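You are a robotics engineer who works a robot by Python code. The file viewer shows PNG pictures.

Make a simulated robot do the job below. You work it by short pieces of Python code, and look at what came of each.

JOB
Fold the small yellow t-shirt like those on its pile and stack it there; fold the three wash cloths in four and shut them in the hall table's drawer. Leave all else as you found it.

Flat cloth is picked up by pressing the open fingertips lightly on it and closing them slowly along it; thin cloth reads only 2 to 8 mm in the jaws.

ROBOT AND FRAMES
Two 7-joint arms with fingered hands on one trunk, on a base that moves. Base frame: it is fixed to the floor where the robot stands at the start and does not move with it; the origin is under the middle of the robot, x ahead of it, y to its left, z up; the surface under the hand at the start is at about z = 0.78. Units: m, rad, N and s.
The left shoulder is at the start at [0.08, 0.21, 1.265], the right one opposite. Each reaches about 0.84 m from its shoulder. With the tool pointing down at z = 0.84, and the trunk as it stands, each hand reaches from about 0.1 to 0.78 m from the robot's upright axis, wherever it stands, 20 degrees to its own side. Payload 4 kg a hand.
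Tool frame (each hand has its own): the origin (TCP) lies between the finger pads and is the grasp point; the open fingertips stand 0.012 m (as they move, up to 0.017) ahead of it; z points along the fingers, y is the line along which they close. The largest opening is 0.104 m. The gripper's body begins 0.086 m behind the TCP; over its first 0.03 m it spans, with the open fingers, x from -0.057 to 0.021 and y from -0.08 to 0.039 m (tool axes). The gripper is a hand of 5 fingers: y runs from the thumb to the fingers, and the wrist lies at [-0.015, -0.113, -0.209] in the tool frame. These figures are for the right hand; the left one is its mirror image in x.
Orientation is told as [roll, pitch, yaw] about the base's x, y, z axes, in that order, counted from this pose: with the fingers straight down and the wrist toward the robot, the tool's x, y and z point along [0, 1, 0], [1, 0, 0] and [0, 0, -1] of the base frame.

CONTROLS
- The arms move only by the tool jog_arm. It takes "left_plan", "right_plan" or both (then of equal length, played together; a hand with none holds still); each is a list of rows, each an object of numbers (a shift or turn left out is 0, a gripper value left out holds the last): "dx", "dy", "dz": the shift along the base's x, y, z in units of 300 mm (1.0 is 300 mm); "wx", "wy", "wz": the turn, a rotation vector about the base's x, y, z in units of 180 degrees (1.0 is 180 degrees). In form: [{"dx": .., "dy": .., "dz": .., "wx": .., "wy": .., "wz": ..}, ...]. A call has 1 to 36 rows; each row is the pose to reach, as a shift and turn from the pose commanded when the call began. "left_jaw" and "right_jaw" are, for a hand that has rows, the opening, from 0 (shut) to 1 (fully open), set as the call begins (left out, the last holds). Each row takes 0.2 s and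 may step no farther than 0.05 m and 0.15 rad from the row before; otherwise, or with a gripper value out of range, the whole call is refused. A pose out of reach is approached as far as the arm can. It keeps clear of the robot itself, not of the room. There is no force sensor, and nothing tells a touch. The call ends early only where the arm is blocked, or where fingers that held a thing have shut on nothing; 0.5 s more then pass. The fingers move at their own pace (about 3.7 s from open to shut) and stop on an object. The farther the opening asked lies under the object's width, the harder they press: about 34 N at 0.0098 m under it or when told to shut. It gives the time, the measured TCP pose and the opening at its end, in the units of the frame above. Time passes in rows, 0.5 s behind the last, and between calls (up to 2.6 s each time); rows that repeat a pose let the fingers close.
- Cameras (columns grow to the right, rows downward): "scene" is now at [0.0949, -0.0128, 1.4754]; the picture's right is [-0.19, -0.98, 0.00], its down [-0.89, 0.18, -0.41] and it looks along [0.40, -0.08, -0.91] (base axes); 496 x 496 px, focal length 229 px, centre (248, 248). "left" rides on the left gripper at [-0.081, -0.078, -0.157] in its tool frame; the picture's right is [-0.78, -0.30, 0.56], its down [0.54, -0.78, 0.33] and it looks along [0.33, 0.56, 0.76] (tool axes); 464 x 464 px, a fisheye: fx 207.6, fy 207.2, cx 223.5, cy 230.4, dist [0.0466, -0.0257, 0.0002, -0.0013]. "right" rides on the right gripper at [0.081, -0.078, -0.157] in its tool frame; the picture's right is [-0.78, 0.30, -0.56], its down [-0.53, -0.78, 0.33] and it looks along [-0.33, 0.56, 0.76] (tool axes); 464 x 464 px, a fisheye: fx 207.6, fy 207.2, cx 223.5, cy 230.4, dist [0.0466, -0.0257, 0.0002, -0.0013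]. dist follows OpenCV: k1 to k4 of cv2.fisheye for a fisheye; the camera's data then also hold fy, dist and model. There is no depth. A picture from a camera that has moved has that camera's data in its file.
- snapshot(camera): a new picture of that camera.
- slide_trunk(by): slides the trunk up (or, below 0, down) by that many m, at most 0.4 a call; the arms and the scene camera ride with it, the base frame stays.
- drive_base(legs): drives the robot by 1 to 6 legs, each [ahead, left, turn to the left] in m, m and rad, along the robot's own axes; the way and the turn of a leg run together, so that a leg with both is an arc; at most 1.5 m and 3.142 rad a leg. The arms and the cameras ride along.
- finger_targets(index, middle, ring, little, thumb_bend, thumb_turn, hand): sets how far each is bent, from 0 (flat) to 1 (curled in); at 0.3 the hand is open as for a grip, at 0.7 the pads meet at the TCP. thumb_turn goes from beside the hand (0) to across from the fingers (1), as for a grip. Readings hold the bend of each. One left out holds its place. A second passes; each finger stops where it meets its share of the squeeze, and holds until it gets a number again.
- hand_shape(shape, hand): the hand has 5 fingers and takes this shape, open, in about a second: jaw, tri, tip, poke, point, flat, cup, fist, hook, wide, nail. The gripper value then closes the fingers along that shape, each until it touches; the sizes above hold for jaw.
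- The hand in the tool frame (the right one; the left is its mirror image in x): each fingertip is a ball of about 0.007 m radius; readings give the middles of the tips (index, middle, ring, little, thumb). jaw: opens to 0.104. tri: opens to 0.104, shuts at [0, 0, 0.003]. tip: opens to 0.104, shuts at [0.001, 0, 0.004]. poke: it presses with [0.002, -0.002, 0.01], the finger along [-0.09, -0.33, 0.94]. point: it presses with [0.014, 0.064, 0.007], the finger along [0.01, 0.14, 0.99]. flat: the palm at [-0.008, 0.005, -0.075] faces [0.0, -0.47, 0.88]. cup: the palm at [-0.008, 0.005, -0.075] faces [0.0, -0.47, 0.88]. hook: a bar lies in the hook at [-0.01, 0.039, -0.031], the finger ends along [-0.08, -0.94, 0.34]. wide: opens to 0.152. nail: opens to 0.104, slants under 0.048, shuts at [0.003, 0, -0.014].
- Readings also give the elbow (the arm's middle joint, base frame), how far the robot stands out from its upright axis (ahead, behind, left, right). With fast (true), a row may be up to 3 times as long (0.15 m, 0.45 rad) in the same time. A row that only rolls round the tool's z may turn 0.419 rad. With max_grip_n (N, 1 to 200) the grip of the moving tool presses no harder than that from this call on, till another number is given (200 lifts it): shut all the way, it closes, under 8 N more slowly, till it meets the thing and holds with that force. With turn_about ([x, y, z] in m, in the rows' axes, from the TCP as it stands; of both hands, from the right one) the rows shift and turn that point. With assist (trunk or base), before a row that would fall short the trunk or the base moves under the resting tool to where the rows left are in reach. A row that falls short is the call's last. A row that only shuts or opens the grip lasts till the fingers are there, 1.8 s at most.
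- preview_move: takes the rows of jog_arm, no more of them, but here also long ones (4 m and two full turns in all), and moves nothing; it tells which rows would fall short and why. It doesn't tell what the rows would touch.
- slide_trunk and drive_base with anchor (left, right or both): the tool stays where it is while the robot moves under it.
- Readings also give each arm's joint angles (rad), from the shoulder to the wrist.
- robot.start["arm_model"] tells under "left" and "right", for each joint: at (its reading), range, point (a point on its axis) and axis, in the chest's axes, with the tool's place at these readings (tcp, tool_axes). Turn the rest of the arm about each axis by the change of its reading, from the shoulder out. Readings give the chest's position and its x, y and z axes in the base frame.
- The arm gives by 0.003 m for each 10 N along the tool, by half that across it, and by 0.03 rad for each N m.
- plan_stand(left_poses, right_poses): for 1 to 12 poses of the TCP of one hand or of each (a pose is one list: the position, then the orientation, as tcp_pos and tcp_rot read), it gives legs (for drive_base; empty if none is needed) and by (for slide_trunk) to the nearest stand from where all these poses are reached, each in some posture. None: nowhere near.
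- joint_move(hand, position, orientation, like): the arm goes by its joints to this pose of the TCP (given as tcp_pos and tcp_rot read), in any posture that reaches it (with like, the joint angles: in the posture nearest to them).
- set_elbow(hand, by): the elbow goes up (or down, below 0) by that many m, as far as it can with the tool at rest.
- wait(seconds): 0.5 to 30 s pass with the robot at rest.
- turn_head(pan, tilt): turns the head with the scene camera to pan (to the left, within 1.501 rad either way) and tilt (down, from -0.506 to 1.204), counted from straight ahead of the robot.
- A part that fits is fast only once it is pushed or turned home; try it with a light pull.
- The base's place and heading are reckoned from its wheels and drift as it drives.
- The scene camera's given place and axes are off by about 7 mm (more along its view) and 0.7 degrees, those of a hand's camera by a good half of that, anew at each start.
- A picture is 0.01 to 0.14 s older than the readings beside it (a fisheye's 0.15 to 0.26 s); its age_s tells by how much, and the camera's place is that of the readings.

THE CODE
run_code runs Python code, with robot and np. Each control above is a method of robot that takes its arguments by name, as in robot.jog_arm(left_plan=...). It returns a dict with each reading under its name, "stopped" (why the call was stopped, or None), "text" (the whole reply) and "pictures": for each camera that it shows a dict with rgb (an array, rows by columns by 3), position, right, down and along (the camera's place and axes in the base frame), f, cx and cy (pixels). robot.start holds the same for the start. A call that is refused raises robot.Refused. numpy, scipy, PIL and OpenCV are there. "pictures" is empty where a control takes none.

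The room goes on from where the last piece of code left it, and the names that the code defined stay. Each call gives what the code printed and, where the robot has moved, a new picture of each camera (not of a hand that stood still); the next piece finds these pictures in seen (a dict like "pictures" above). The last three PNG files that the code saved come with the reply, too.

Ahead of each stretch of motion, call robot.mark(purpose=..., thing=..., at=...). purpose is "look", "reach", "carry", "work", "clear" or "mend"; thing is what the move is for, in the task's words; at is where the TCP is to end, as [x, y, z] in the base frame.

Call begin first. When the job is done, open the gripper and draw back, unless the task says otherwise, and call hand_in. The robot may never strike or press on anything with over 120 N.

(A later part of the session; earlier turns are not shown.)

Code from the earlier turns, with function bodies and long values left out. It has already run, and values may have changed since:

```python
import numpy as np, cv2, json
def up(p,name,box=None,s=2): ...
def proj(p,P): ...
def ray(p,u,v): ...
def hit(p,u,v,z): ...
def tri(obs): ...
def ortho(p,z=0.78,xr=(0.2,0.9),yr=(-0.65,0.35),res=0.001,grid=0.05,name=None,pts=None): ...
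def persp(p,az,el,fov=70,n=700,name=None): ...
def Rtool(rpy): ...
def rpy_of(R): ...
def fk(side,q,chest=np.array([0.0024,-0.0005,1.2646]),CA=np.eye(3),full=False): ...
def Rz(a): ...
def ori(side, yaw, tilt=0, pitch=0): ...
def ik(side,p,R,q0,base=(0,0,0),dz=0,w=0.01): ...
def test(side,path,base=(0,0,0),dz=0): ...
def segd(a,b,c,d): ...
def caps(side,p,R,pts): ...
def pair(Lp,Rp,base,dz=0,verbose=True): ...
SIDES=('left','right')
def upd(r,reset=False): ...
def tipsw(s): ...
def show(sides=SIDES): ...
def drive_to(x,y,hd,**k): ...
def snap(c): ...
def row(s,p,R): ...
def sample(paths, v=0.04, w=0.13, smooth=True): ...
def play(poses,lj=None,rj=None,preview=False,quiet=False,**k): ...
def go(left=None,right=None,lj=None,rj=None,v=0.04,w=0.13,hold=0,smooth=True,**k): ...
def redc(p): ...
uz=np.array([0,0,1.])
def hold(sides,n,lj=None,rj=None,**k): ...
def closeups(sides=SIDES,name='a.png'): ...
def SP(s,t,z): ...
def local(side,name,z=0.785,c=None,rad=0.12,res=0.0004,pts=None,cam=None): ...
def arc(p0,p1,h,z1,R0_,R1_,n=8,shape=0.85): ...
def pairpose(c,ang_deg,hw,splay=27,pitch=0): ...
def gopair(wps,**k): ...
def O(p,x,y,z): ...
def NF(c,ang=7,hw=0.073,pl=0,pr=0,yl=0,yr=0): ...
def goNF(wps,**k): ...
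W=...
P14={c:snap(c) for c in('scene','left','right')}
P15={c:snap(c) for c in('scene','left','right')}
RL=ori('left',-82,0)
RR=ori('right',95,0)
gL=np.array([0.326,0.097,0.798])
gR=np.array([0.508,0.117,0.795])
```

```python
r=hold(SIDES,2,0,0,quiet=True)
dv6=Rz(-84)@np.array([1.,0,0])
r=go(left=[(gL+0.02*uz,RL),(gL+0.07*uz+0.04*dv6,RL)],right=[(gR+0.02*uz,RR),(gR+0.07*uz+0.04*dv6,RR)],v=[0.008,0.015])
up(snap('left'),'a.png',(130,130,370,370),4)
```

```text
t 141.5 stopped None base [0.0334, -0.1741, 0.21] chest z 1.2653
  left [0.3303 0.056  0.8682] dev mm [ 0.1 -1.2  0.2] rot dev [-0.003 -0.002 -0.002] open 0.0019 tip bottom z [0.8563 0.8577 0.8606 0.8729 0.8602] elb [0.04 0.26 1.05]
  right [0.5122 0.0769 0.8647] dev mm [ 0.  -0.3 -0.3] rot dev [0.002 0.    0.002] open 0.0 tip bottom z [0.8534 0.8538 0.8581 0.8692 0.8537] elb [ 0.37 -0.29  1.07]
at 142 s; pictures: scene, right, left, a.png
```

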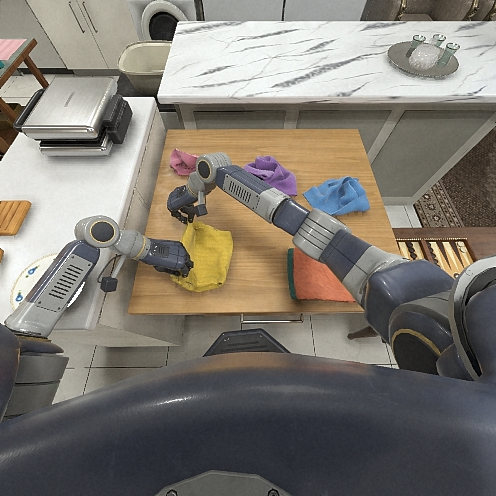

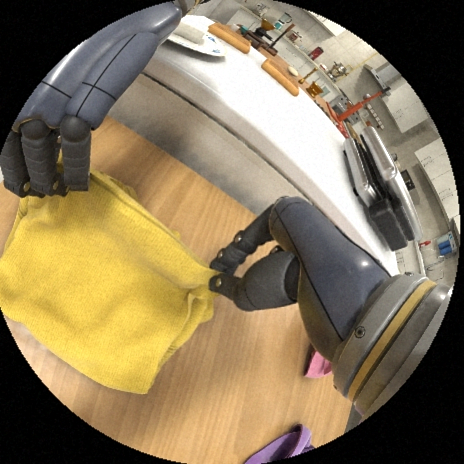

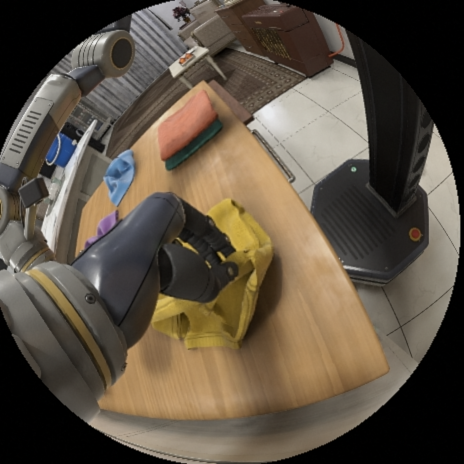

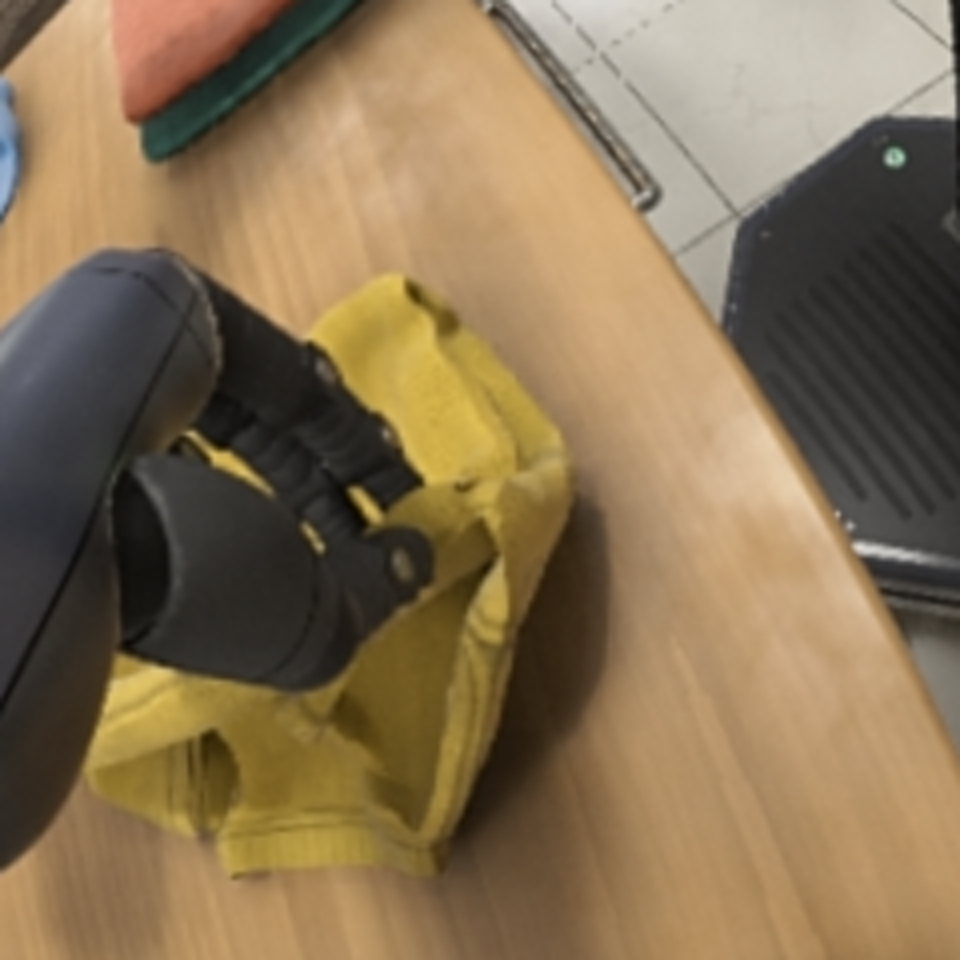

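```python
r=go(left=[([0.327,0.085,0.83],RL)],v=0.015,quiet=True)
r=hold(['left'],1,lj=0.33,quiet=True)
r=go(left=[([0.32,0.10,0.90],RL),([0.27,0.08,0.97],ori('left',-70,0)),([0.27,0.02,0.96],ori('left',-70,0)),([0.29,-0.05,0.92],ori('left',-75,0))],
     right=[([0.512,0.06,0.885],RR),([0.515,-0.05,0.945],RR),([0.528,-0.17,0.90],RR),([0.538,-0.255,0.835],RR)],v=0.02)
P16={c:snap(c) for c in('scene','left','right')}
for c,n in zip(('scene','left','right'),'abc'): ortho(P16[c],z=0.79,xr=(0.22,0.64),yr=(-0.32,0.22),res=0.0006,name=n+'.png',grid=0.02)
```

```text
t 149.6 stopped None base [0.0334, -0.1741, 0.21] chest z 1.2648
  left [ 0.2897 -0.0515  0.9199] dev mm [-0.3 -1.5 -0.1] rot dev [0.001 0.003 0.004] open 0.0353 tip bottom z [0.9095 0.9085 0.9129 0.9245 0.9098] elb [0.05 0.24 1.03]
  right [ 0.5387 -0.2557  0.8349] dev mm [ 0.7 -0.7 -0.1] rot dev [0.002 0.    0.002] open 0.0 tip bottom z [0.8236 0.824  0.8283 0.8394 0.8242] elb [ 0.28 -0.46  1.01]
at 150 s; pictures: scene, right, left, a.png, b.png, c.png
```

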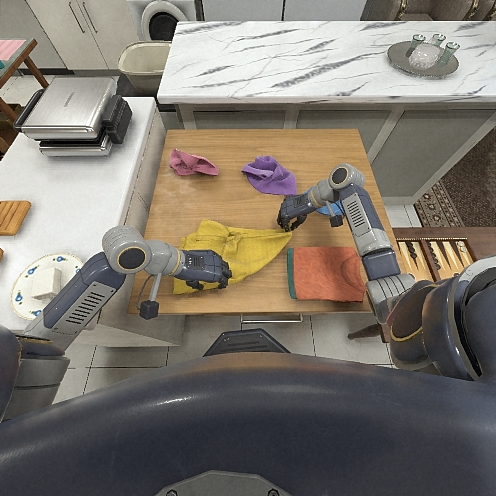

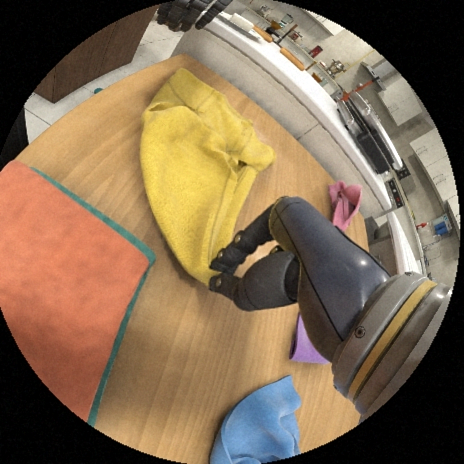

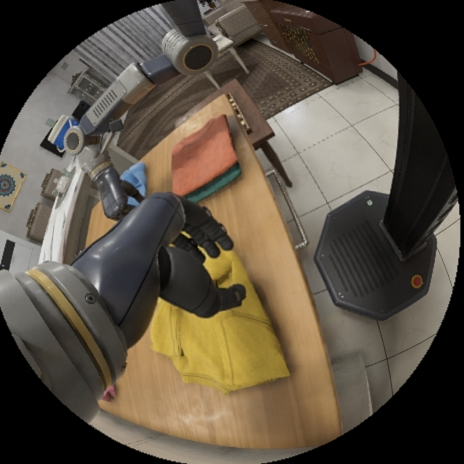

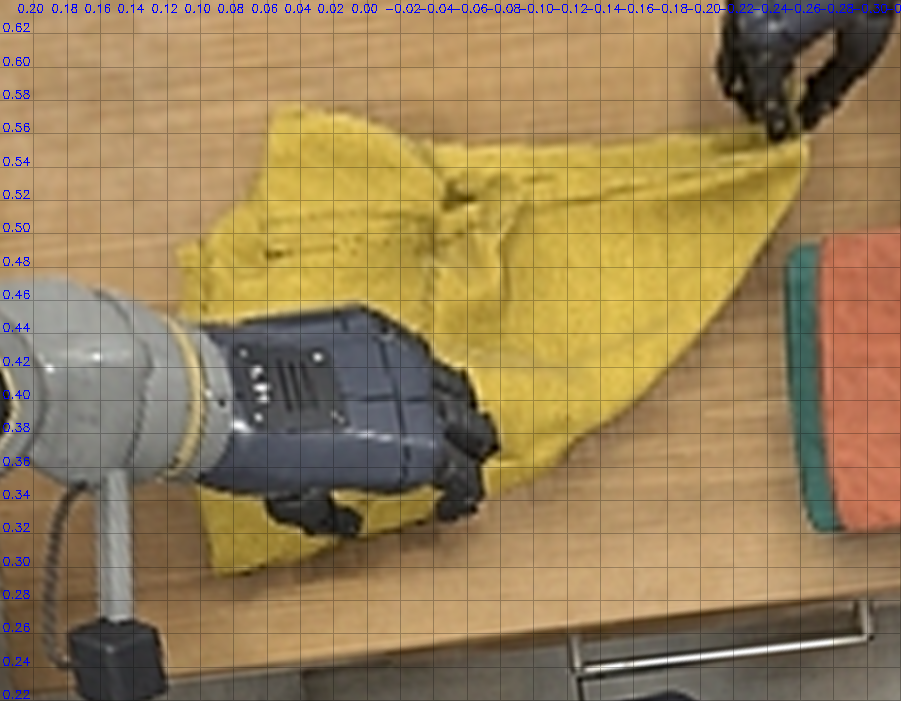

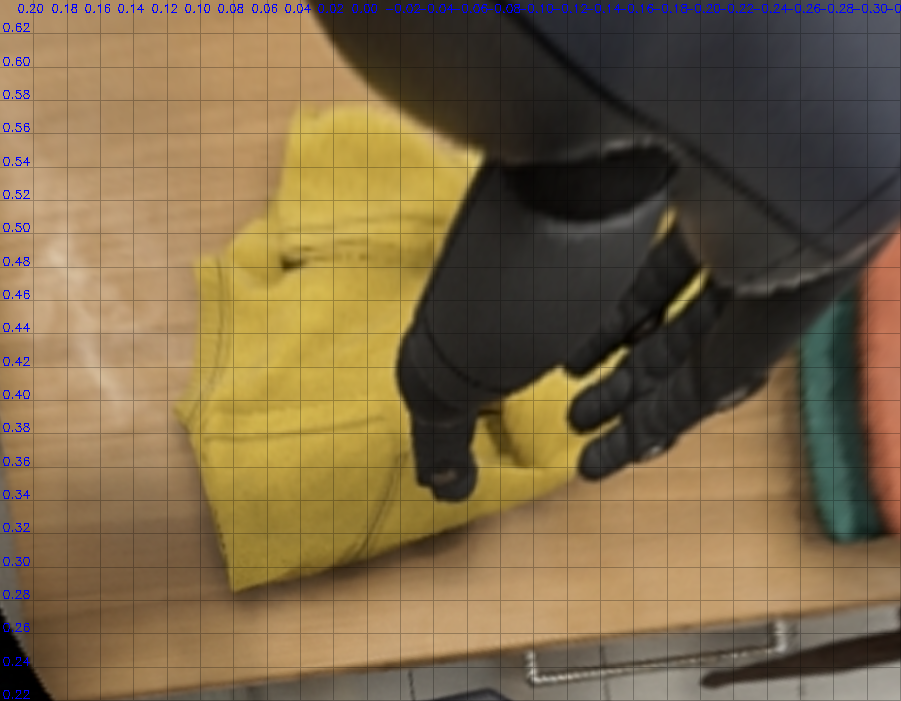

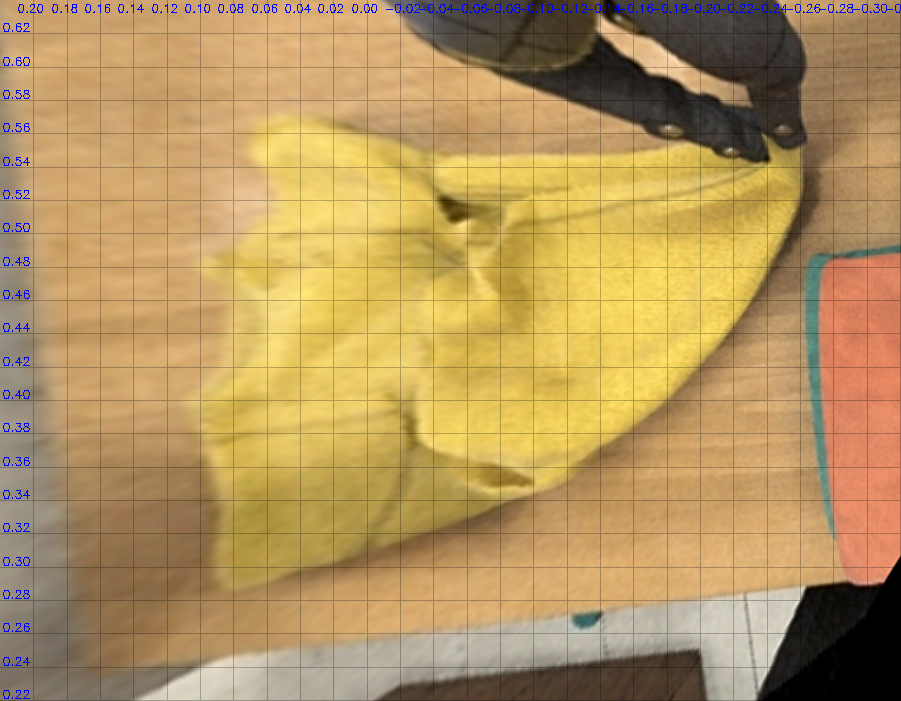

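```python
up(P16['right'],'a.png',(125,55,295,300),4.5)
up(P16['scene'],'b.png',(165,205,305,305),7)
up(P16['left'],'c.png',(135,230,305,405),5)
```

```text
at 150 s; pictures: a.png, b.png, c.png
```

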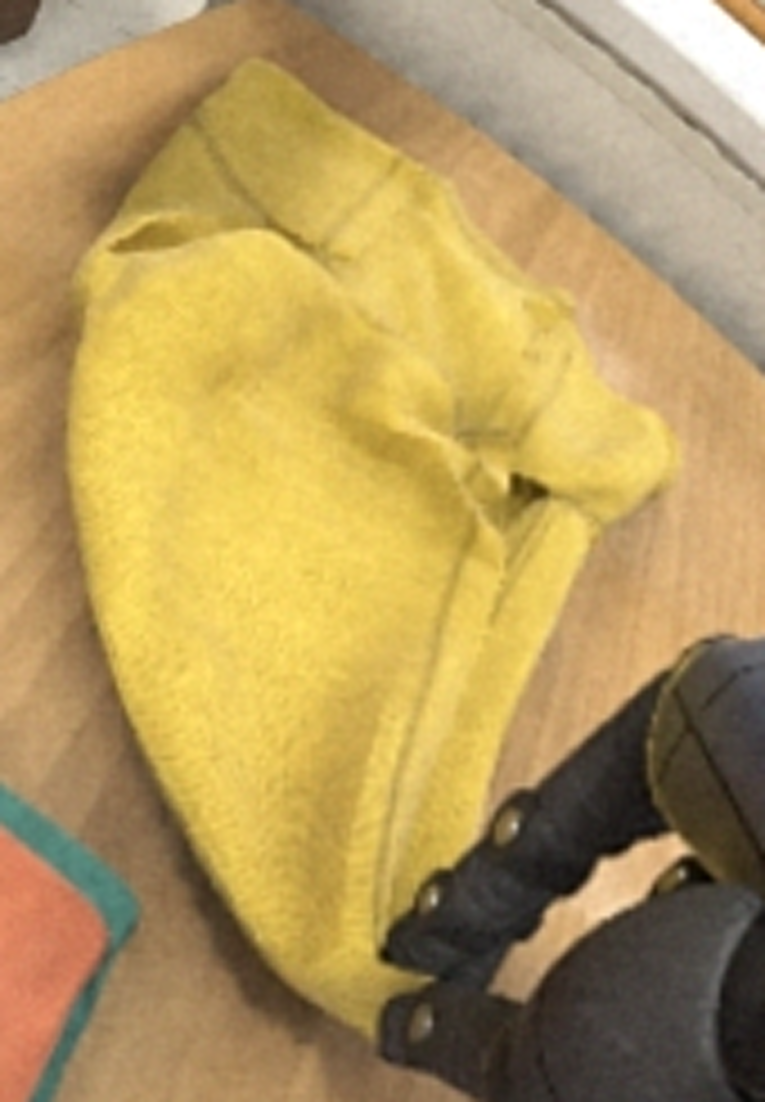

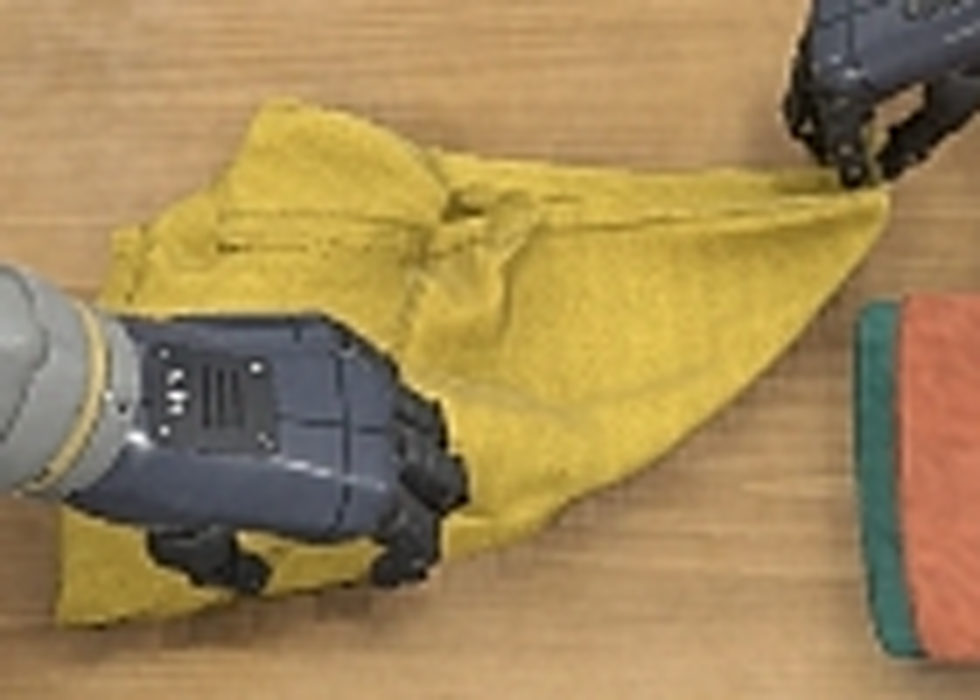

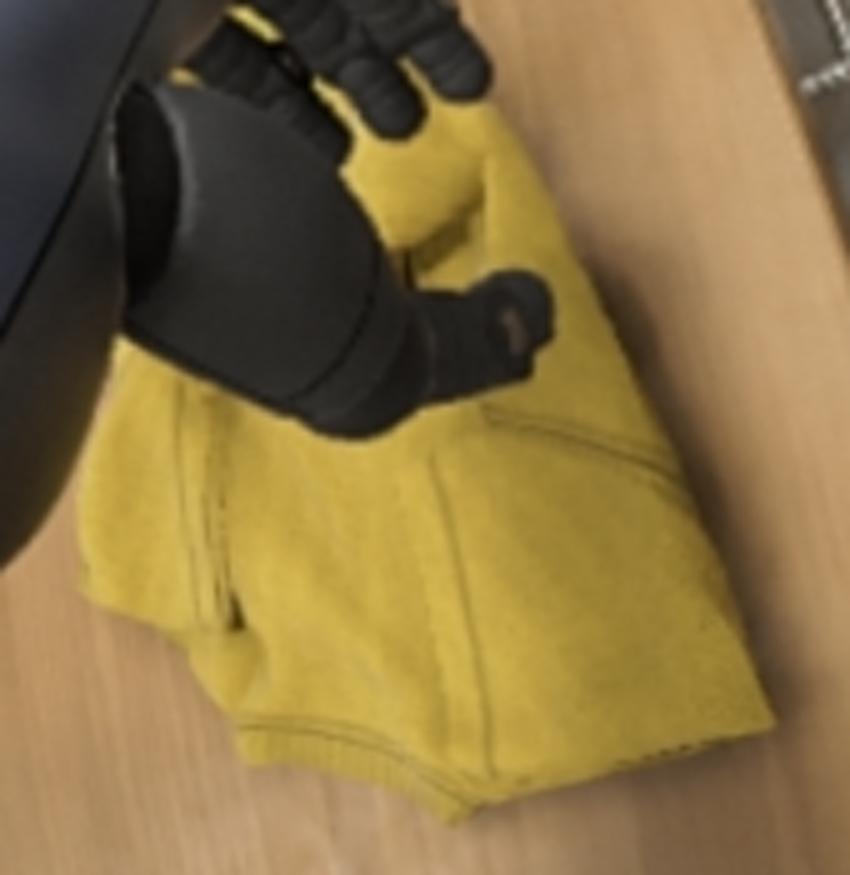

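```python
r=go(left=[([0.46,-0.055,0.865],ori('left',-60,0))],v=0.035,lj=0.25)
P17={c:snap(c) for c in('scene','left','right')}
up(P17['left'],'a.png',(130,170,370,410),4)
ortho(P17['left'],z=0.80,xr=(0.36,0.60),yr=(-0.2,0.06),res=0.0003,name='b.png',grid=0.02,pts=tipsw('left'))
ortho(P17['right'],z=0.80,xr=(0.36,0.60),yr=(-0.2,0.06),res=0.0003,name='c.png',grid=0.02,pts=tipsw('left'))
```

```text
t 151.5 stopped None base [0.0334, -0.1741, 0.21] chest z 1.2648
  left [ 0.46   -0.0573  0.865 ] dev mm [ 0.  -2.3  0. ] rot dev [-0.003 -0.002 -0.004] open 0.0271 tip bottom z [0.8537 0.8539 0.8581 0.8701 0.8548] elb [0.16 0.2  1.02]
at 152 s; pictures: scene, left, a.png, b.png, c.png
```

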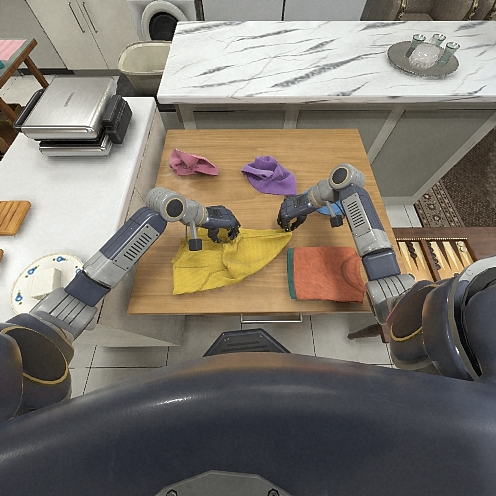

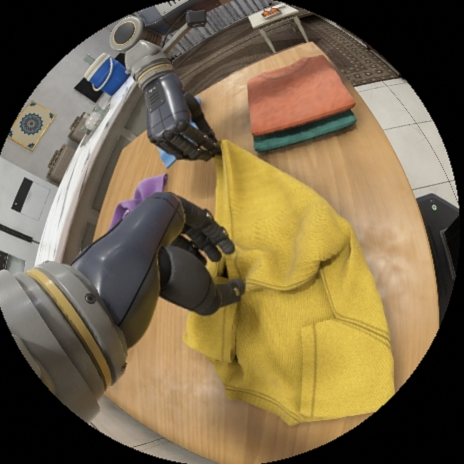

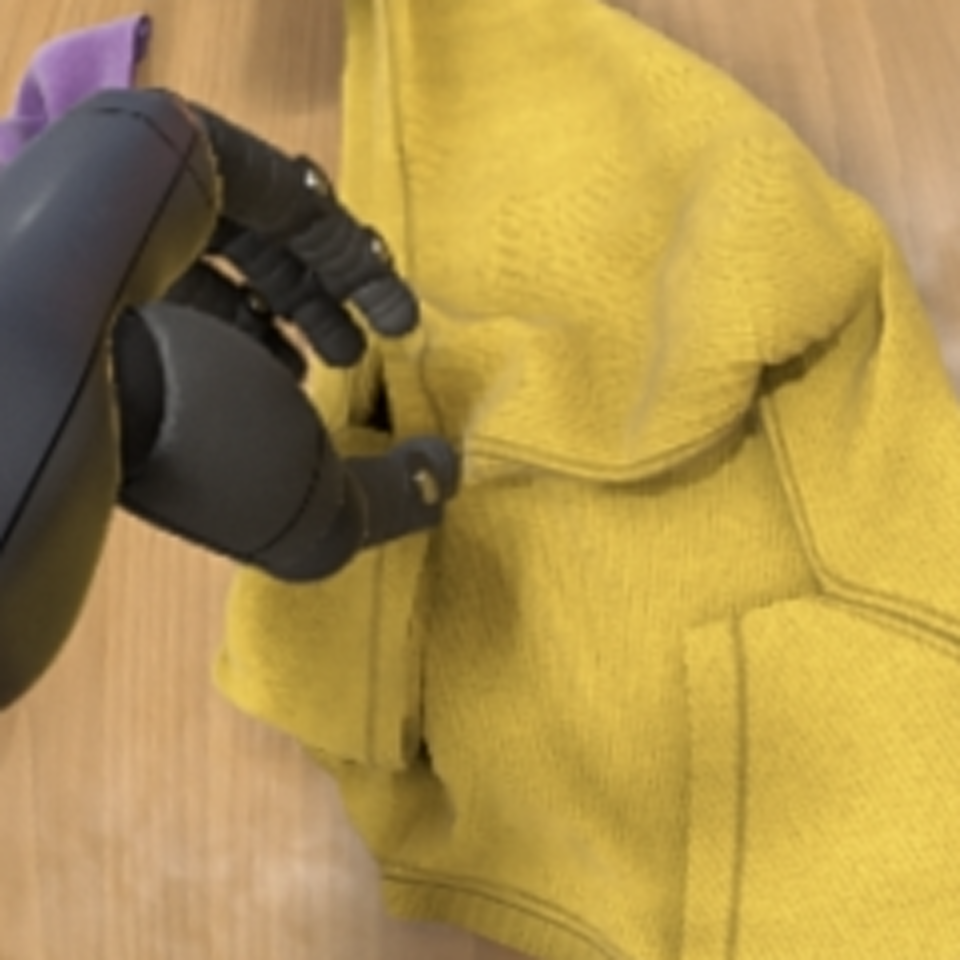

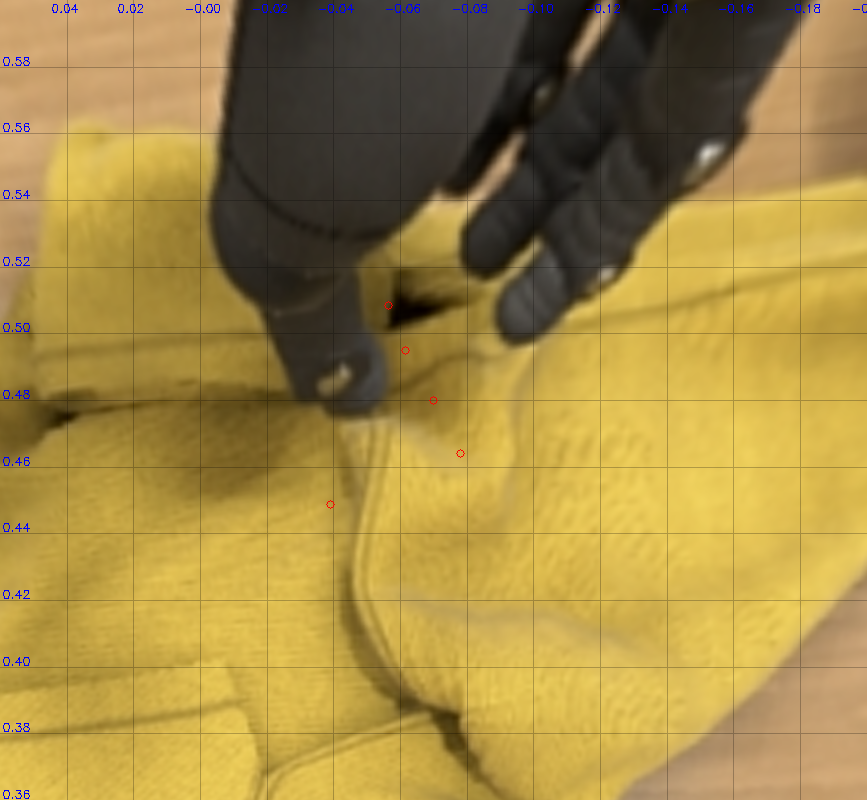

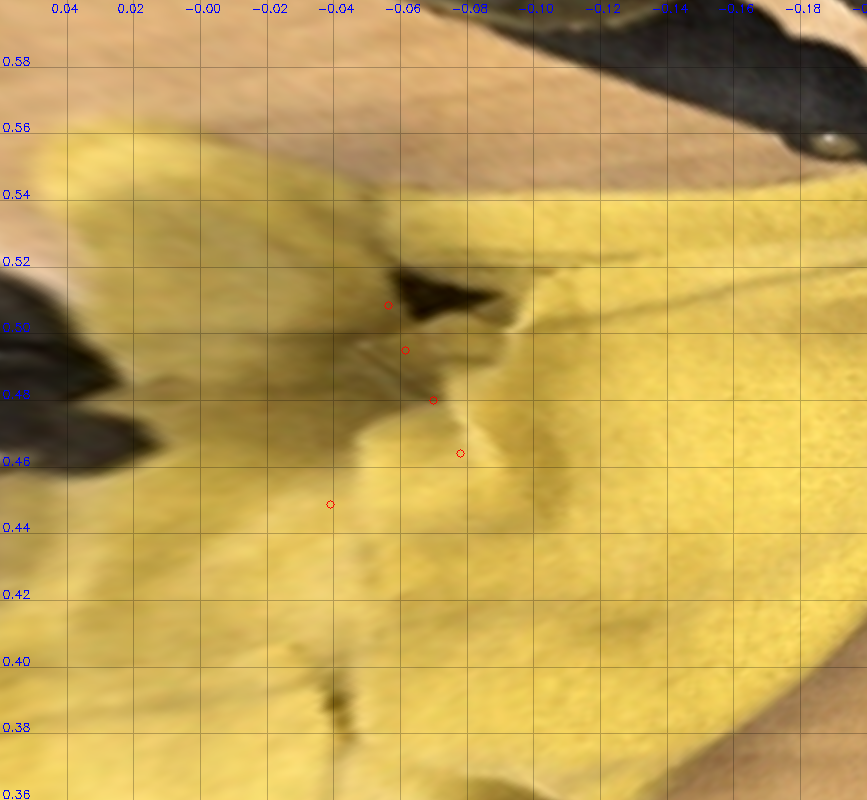

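```python
RL=ori('left',-62,0); gL=np.array([0.466,-0.062,0.7995])
r=go(left=[(gL+0.02*uz,RL),(gL,RL)],v=[0.02,0.007])
r=hold(['left'],2,lj=0,quiet=True)
r=go(left=[(gL+0.025*uz,RL),([0.43,-0.10,0.885],RL)],v=[0.008,0.018])
up(snap('left'),'a.png',(130,170,370,410),4)
```

```text
t 153.0 stopped None base [0.0334, -0.1741, 0.21] chest z 1.2651
  left [ 0.4663 -0.0639  0.7989] dev mm [ 0.3 -1.9 -0.6] rot dev [0.001 0.003 0.   ] open 0.0271 tip bottom z [0.7875 0.7876 0.7918 0.8038 0.7888] elb [0.16 0.19 1.02]
t 157.3 stopped None base [0.0334, -0.1741, 0.21] chest z 1.265
  left [ 0.4295 -0.1023  0.8847] dev mm [-0.5 -2.3 -0.3] rot dev [0.002 0.001 0.002] open 0.0 tip bottom z [0.8732 0.8733 0.8771 0.8896 0.8742] elb [0.17 0.19 1.02]
at 158 s; pictures: scene, left, a.png
```

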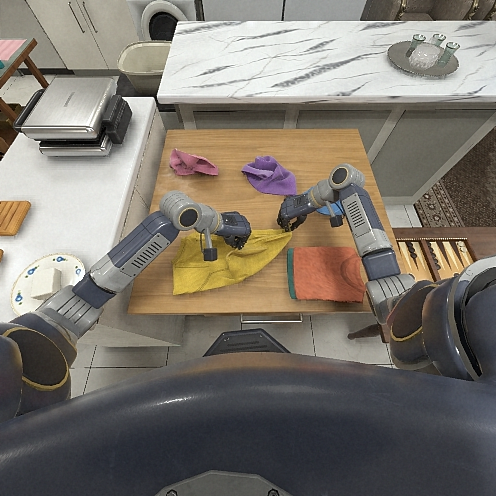

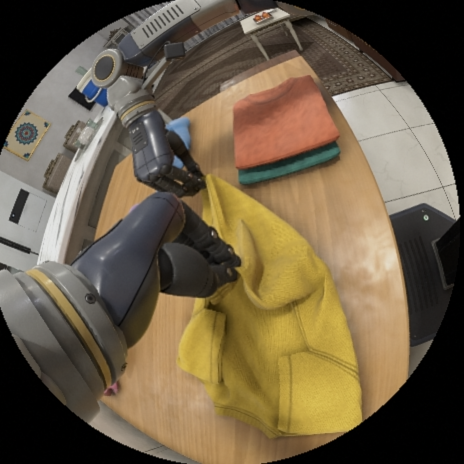

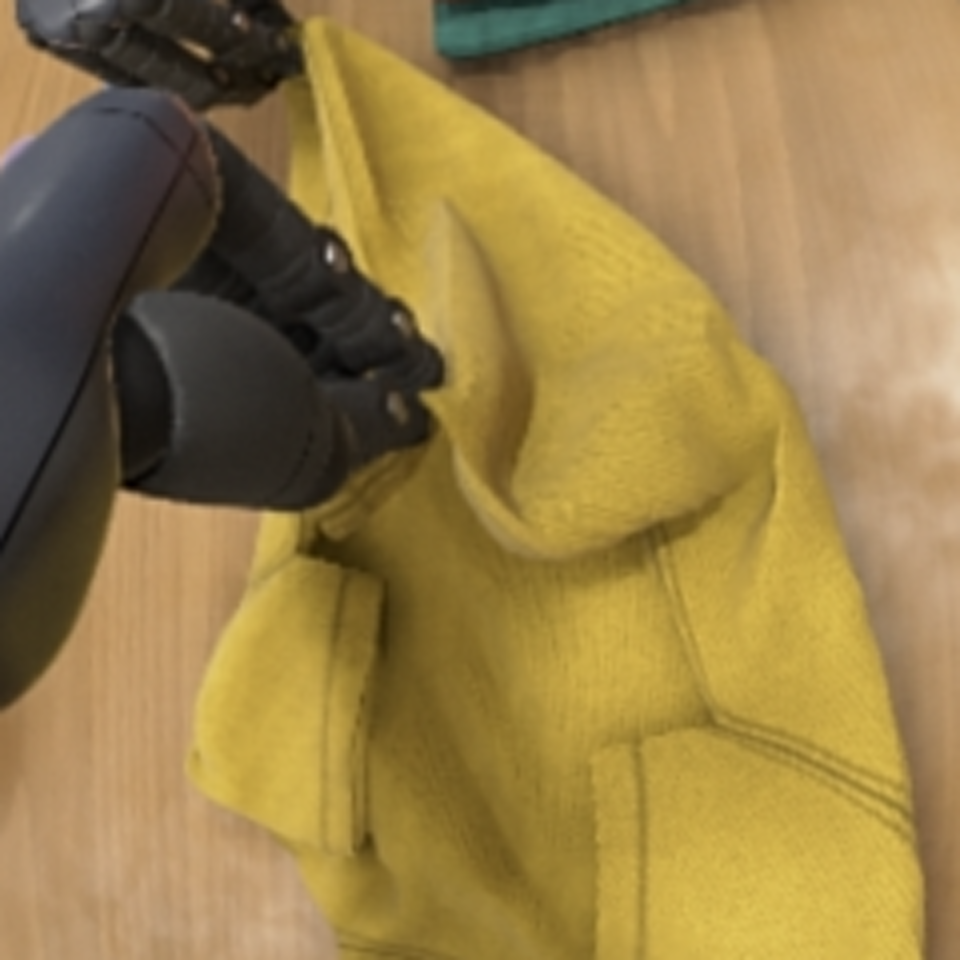

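```python
RL=ori('left',-80,0)
r=go(left=[([0.35,-0.19,0.895],ori('left',-72,0)),([0.315,-0.275,0.865],RL),([0.312,-0.30,0.855],RL)],
     right=[([0.54,-0.255,0.86],RR),([0.545,-0.262,0.86],RR),([0.548,-0.28,0.855],RR)],v=0.018)
P18={c:snap(c) for c in('scene','left','right')}
for c,n in zip(('scene','left','right'),'abc'): ortho(P18[c],z=0.785,xr=(0.22,0.64),yr=(-0.36,0.18),res=0.0006,name=n+'.png',grid=0.02)
```

```text
t 161.2 stopped None base [0.0334, -0.1741, 0.21] chest z 1.2649
  left [ 0.312  -0.3022  0.8547] dev mm [ 0.  -2.2 -0.3] rot dev [0.001 0.003 0.005] open 0.0 tip bottom z [0.8432 0.8433 0.847  0.8595 0.8442] elb [0.22 0.1  1.01]
  right [ 0.5485 -0.2809  0.8553] dev mm [ 0.5 -0.9  0.3] rot dev [0.004 0.    0.002] open 0.0 tip bottom z [0.844  0.8444 0.8487 0.8598 0.8446] elb [ 0.28 -0.47  1.02]
at 161 s; pictures: scene, right, left, a.png, b.png, c.png
```

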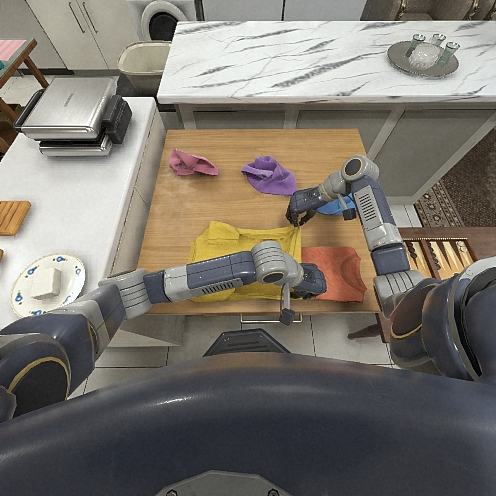

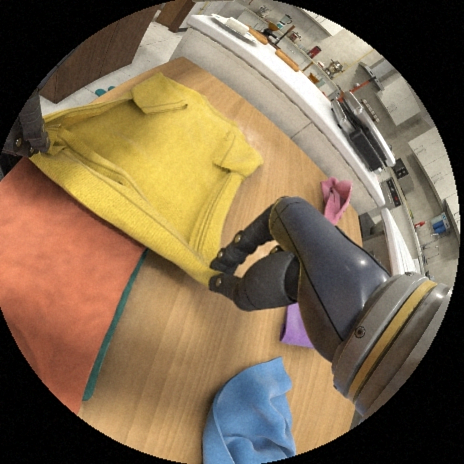

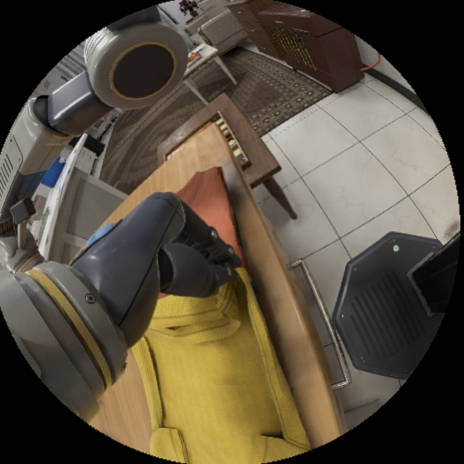

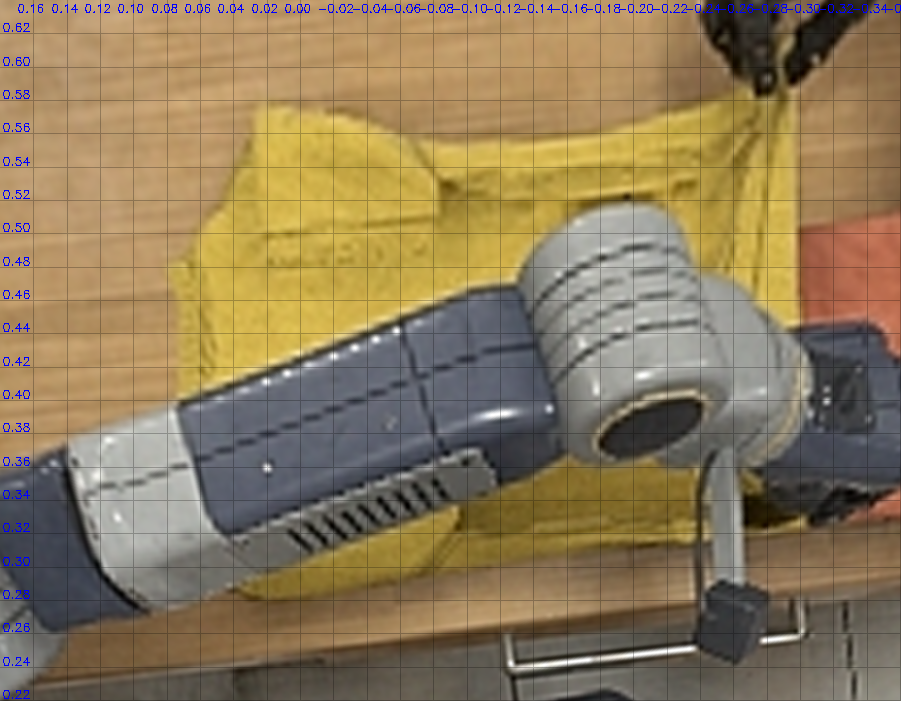

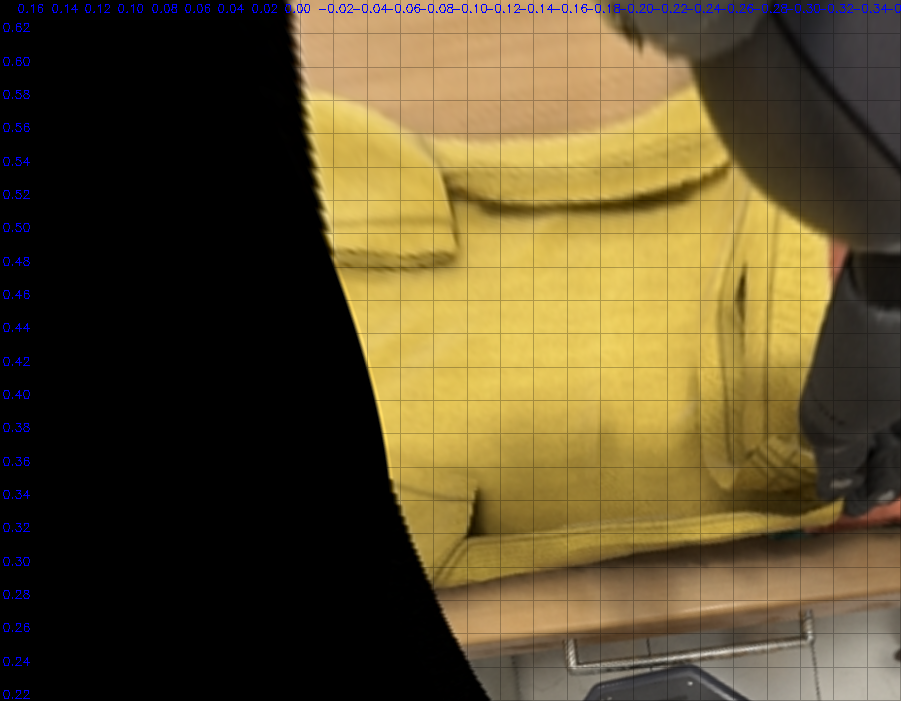

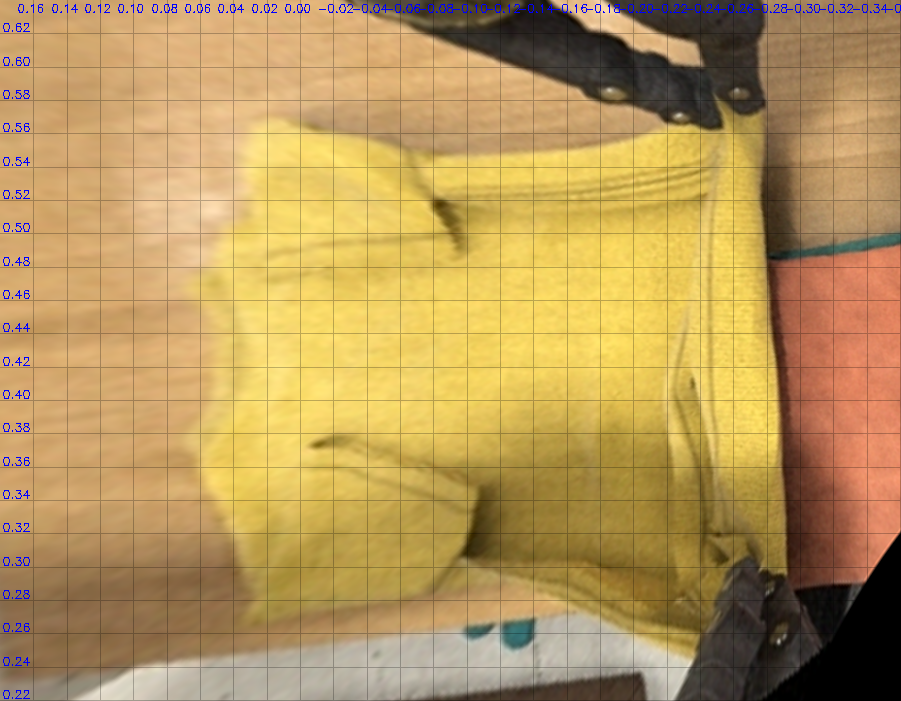

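```python
robot.mark(purpose="mend",thing="small yellow t-shirt",at=[0.43,-0.315,0.85])
r=go(left=[([0.302,-0.322,0.842],RL)],right=[([0.537,-0.305,0.822],RR)],v=0.012,quiet=True)
r=go(right=[([0.537,-0.312,0.824],RR)],rj=0.28,v=0.0015,quiet=True)
r=go(left=[([0.315,-0.321,0.868],RL),([0.365,-0.317,0.885],RL),([0.41,-0.313,0.868],RL),([0.432,-0.312,0.85],RL)],
     right=[([0.54,-0.315,0.865],RR),([0.58,-0.29,0.90],RR),([0.60,-0.24,0.91],ori('right',70,0)),([0.61,-0.20,0.91],ori('right',55,0))],v=0.02)
P19={c:snap(c) for c in('scene','left','right')}
for c,n in zip(('scene','left','right'),'abc'): ortho(P19[c],z=0.785,xr=(0.22,0.64),yr=(-0.40,0.14),res=0.0006,name=n+'.png',grid=0.02)
```

```text
t 167.3 stopped None base [0.0334, -0.1741, 0.21] chest z 1.2657
  left [ 0.4319 -0.3141  0.8496] dev mm [-0.1 -2.1 -0.4] rot dev [ 0.003  0.006 -0.002] open 0.0 tip bottom z [0.8381 0.8381 0.8419 0.8543 0.8391] elb [0.28 0.06 1.06]
  right [ 0.6104 -0.2     0.9107] dev mm [ 0.4 -0.   0.7] rot dev [ 0.005 -0.006 -0.004] open 0.0319 tip bottom z [0.9    0.8993 0.9038 0.9172 0.9011] elb [ 0.31 -0.44  1.02]
at 168 s; pictures: scene, right, left, a.png, b.png, c.png
```

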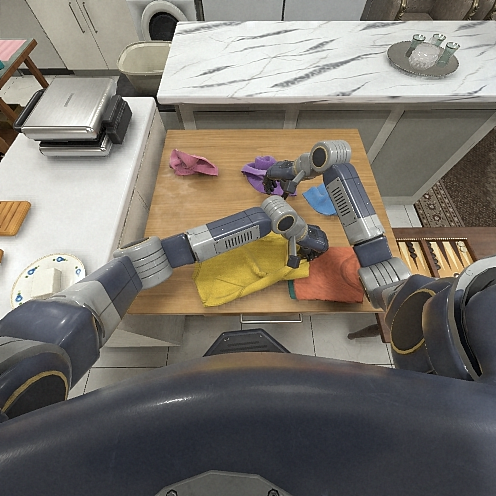

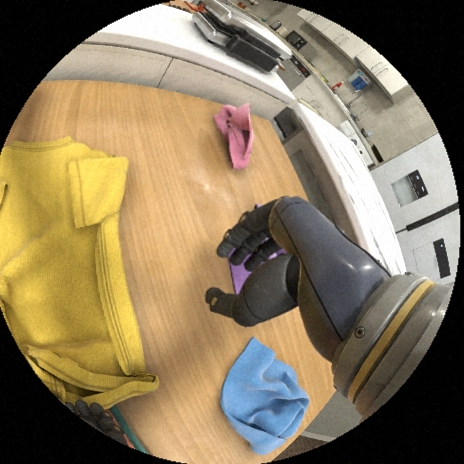

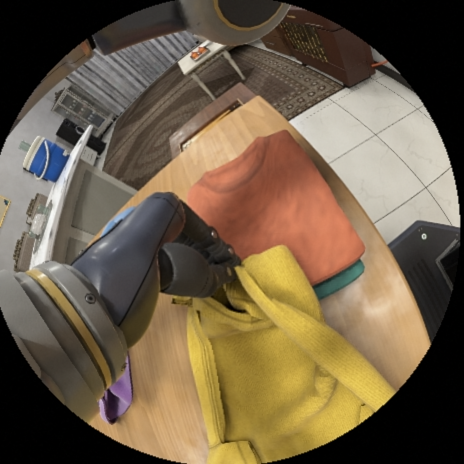

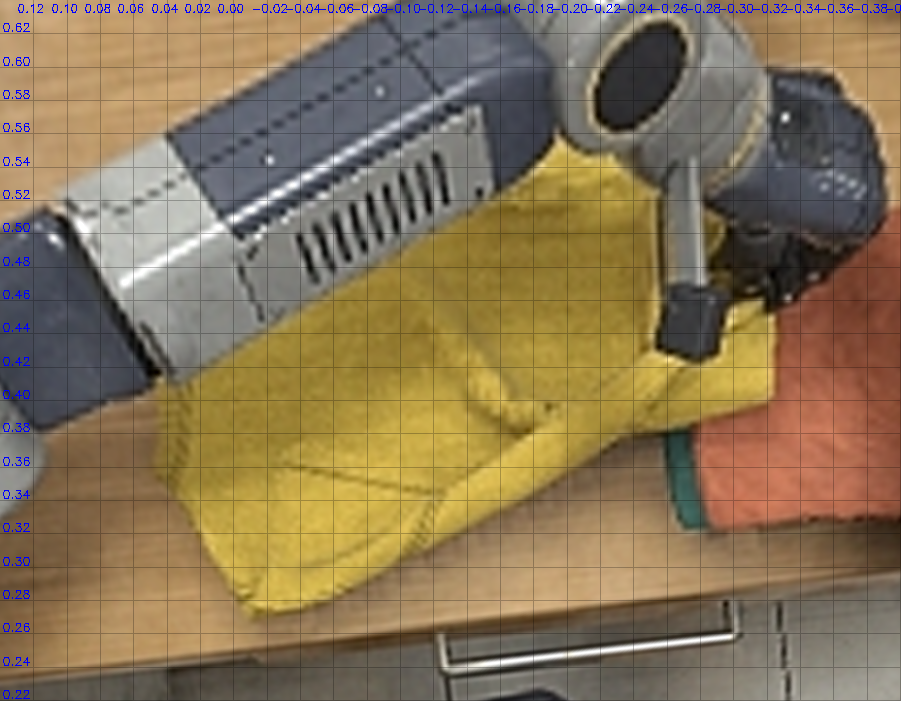

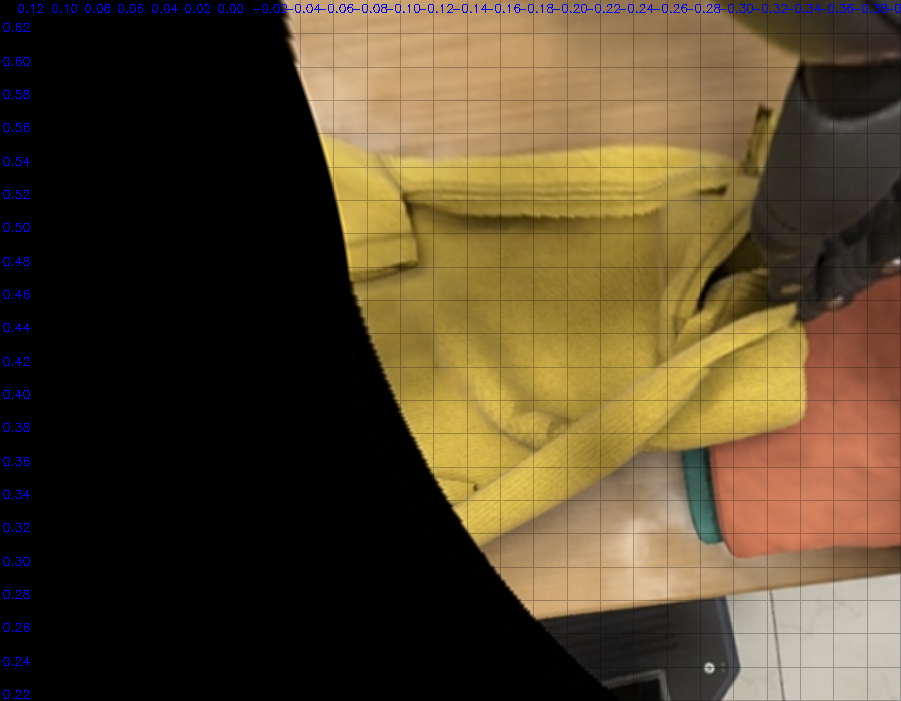

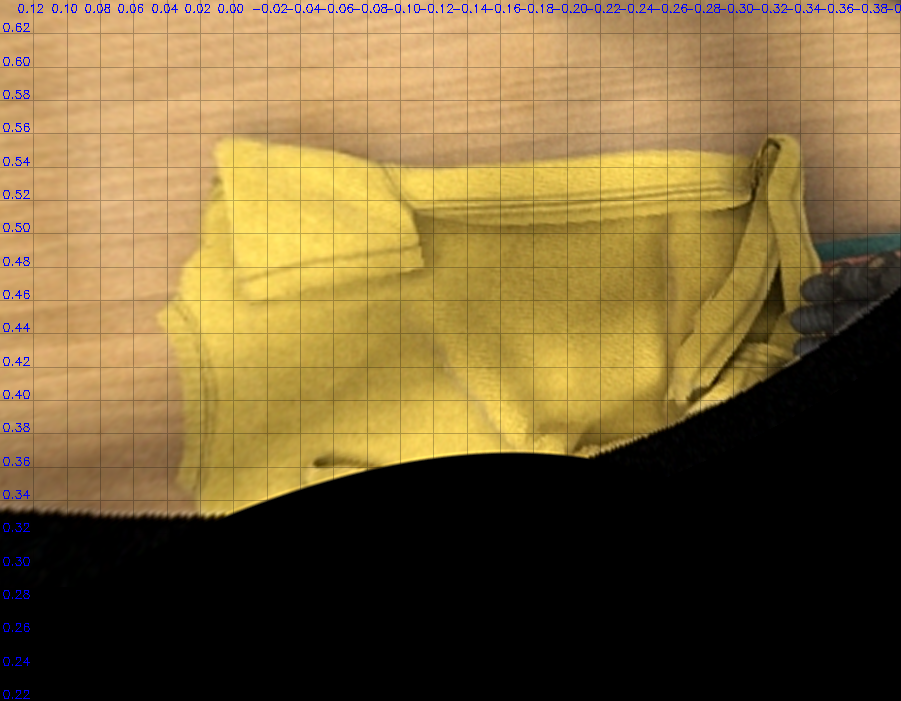

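```python
r=go(left=[([0.385,-0.265,0.865],RL),([0.36,-0.22,0.83],RL)],v=0.025,quiet=True)
r=go(left=[([0.36,-0.218,0.835],RL)],lj=0.3,v=0.001,quiet=True)
r=go(left=[([0.355,-0.20,0.89],RL),([0.33,-0.10,0.90],RL)],right=[([0.60,-0.19,0.91],ori('right',60,0)),([0.57,-0.16,0.91],ori('right',70,0))],v=0.035,quiet=True)
r=drive_to(0.055,-0.125,22)
r=robot.turn_head(pan=-0.3,tilt=1.1); upd(r)
P20={c:snap(c) for c in('scene','left','right')}
for c,n in zip(('scene','left','right'),'abc'): ortho(P20[c],z=0.785,xr=(0.2,0.66),yr=(-0.36,0.18),res=0.0006,name=n+'.png',grid=0.02)
```

```text
t 174.5 stopped None base [0.0533, -0.1237, 0.384] chest z 1.2651
  left [3.348e-01 1.000e-04 9.001e-01] dev mm [0. 0. 0.] rot dev [0. 0. 0.] open 0.0312 tip bottom z [0.8887 0.8897 0.8931 0.9046 0.8909] elb [0.07 0.26 1.01]
  right [ 0.5813 -0.0148  0.9104] dev mm [0. 0. 0.] rot dev [0. 0. 0.] open 0.0319 tip bottom z [0.8997 0.8989 0.9034 0.9167 0.9009] elb [ 0.37 -0.33  1.02]
at 176 s; pictures: scene, right, left, a.png, b.png, c.png
```

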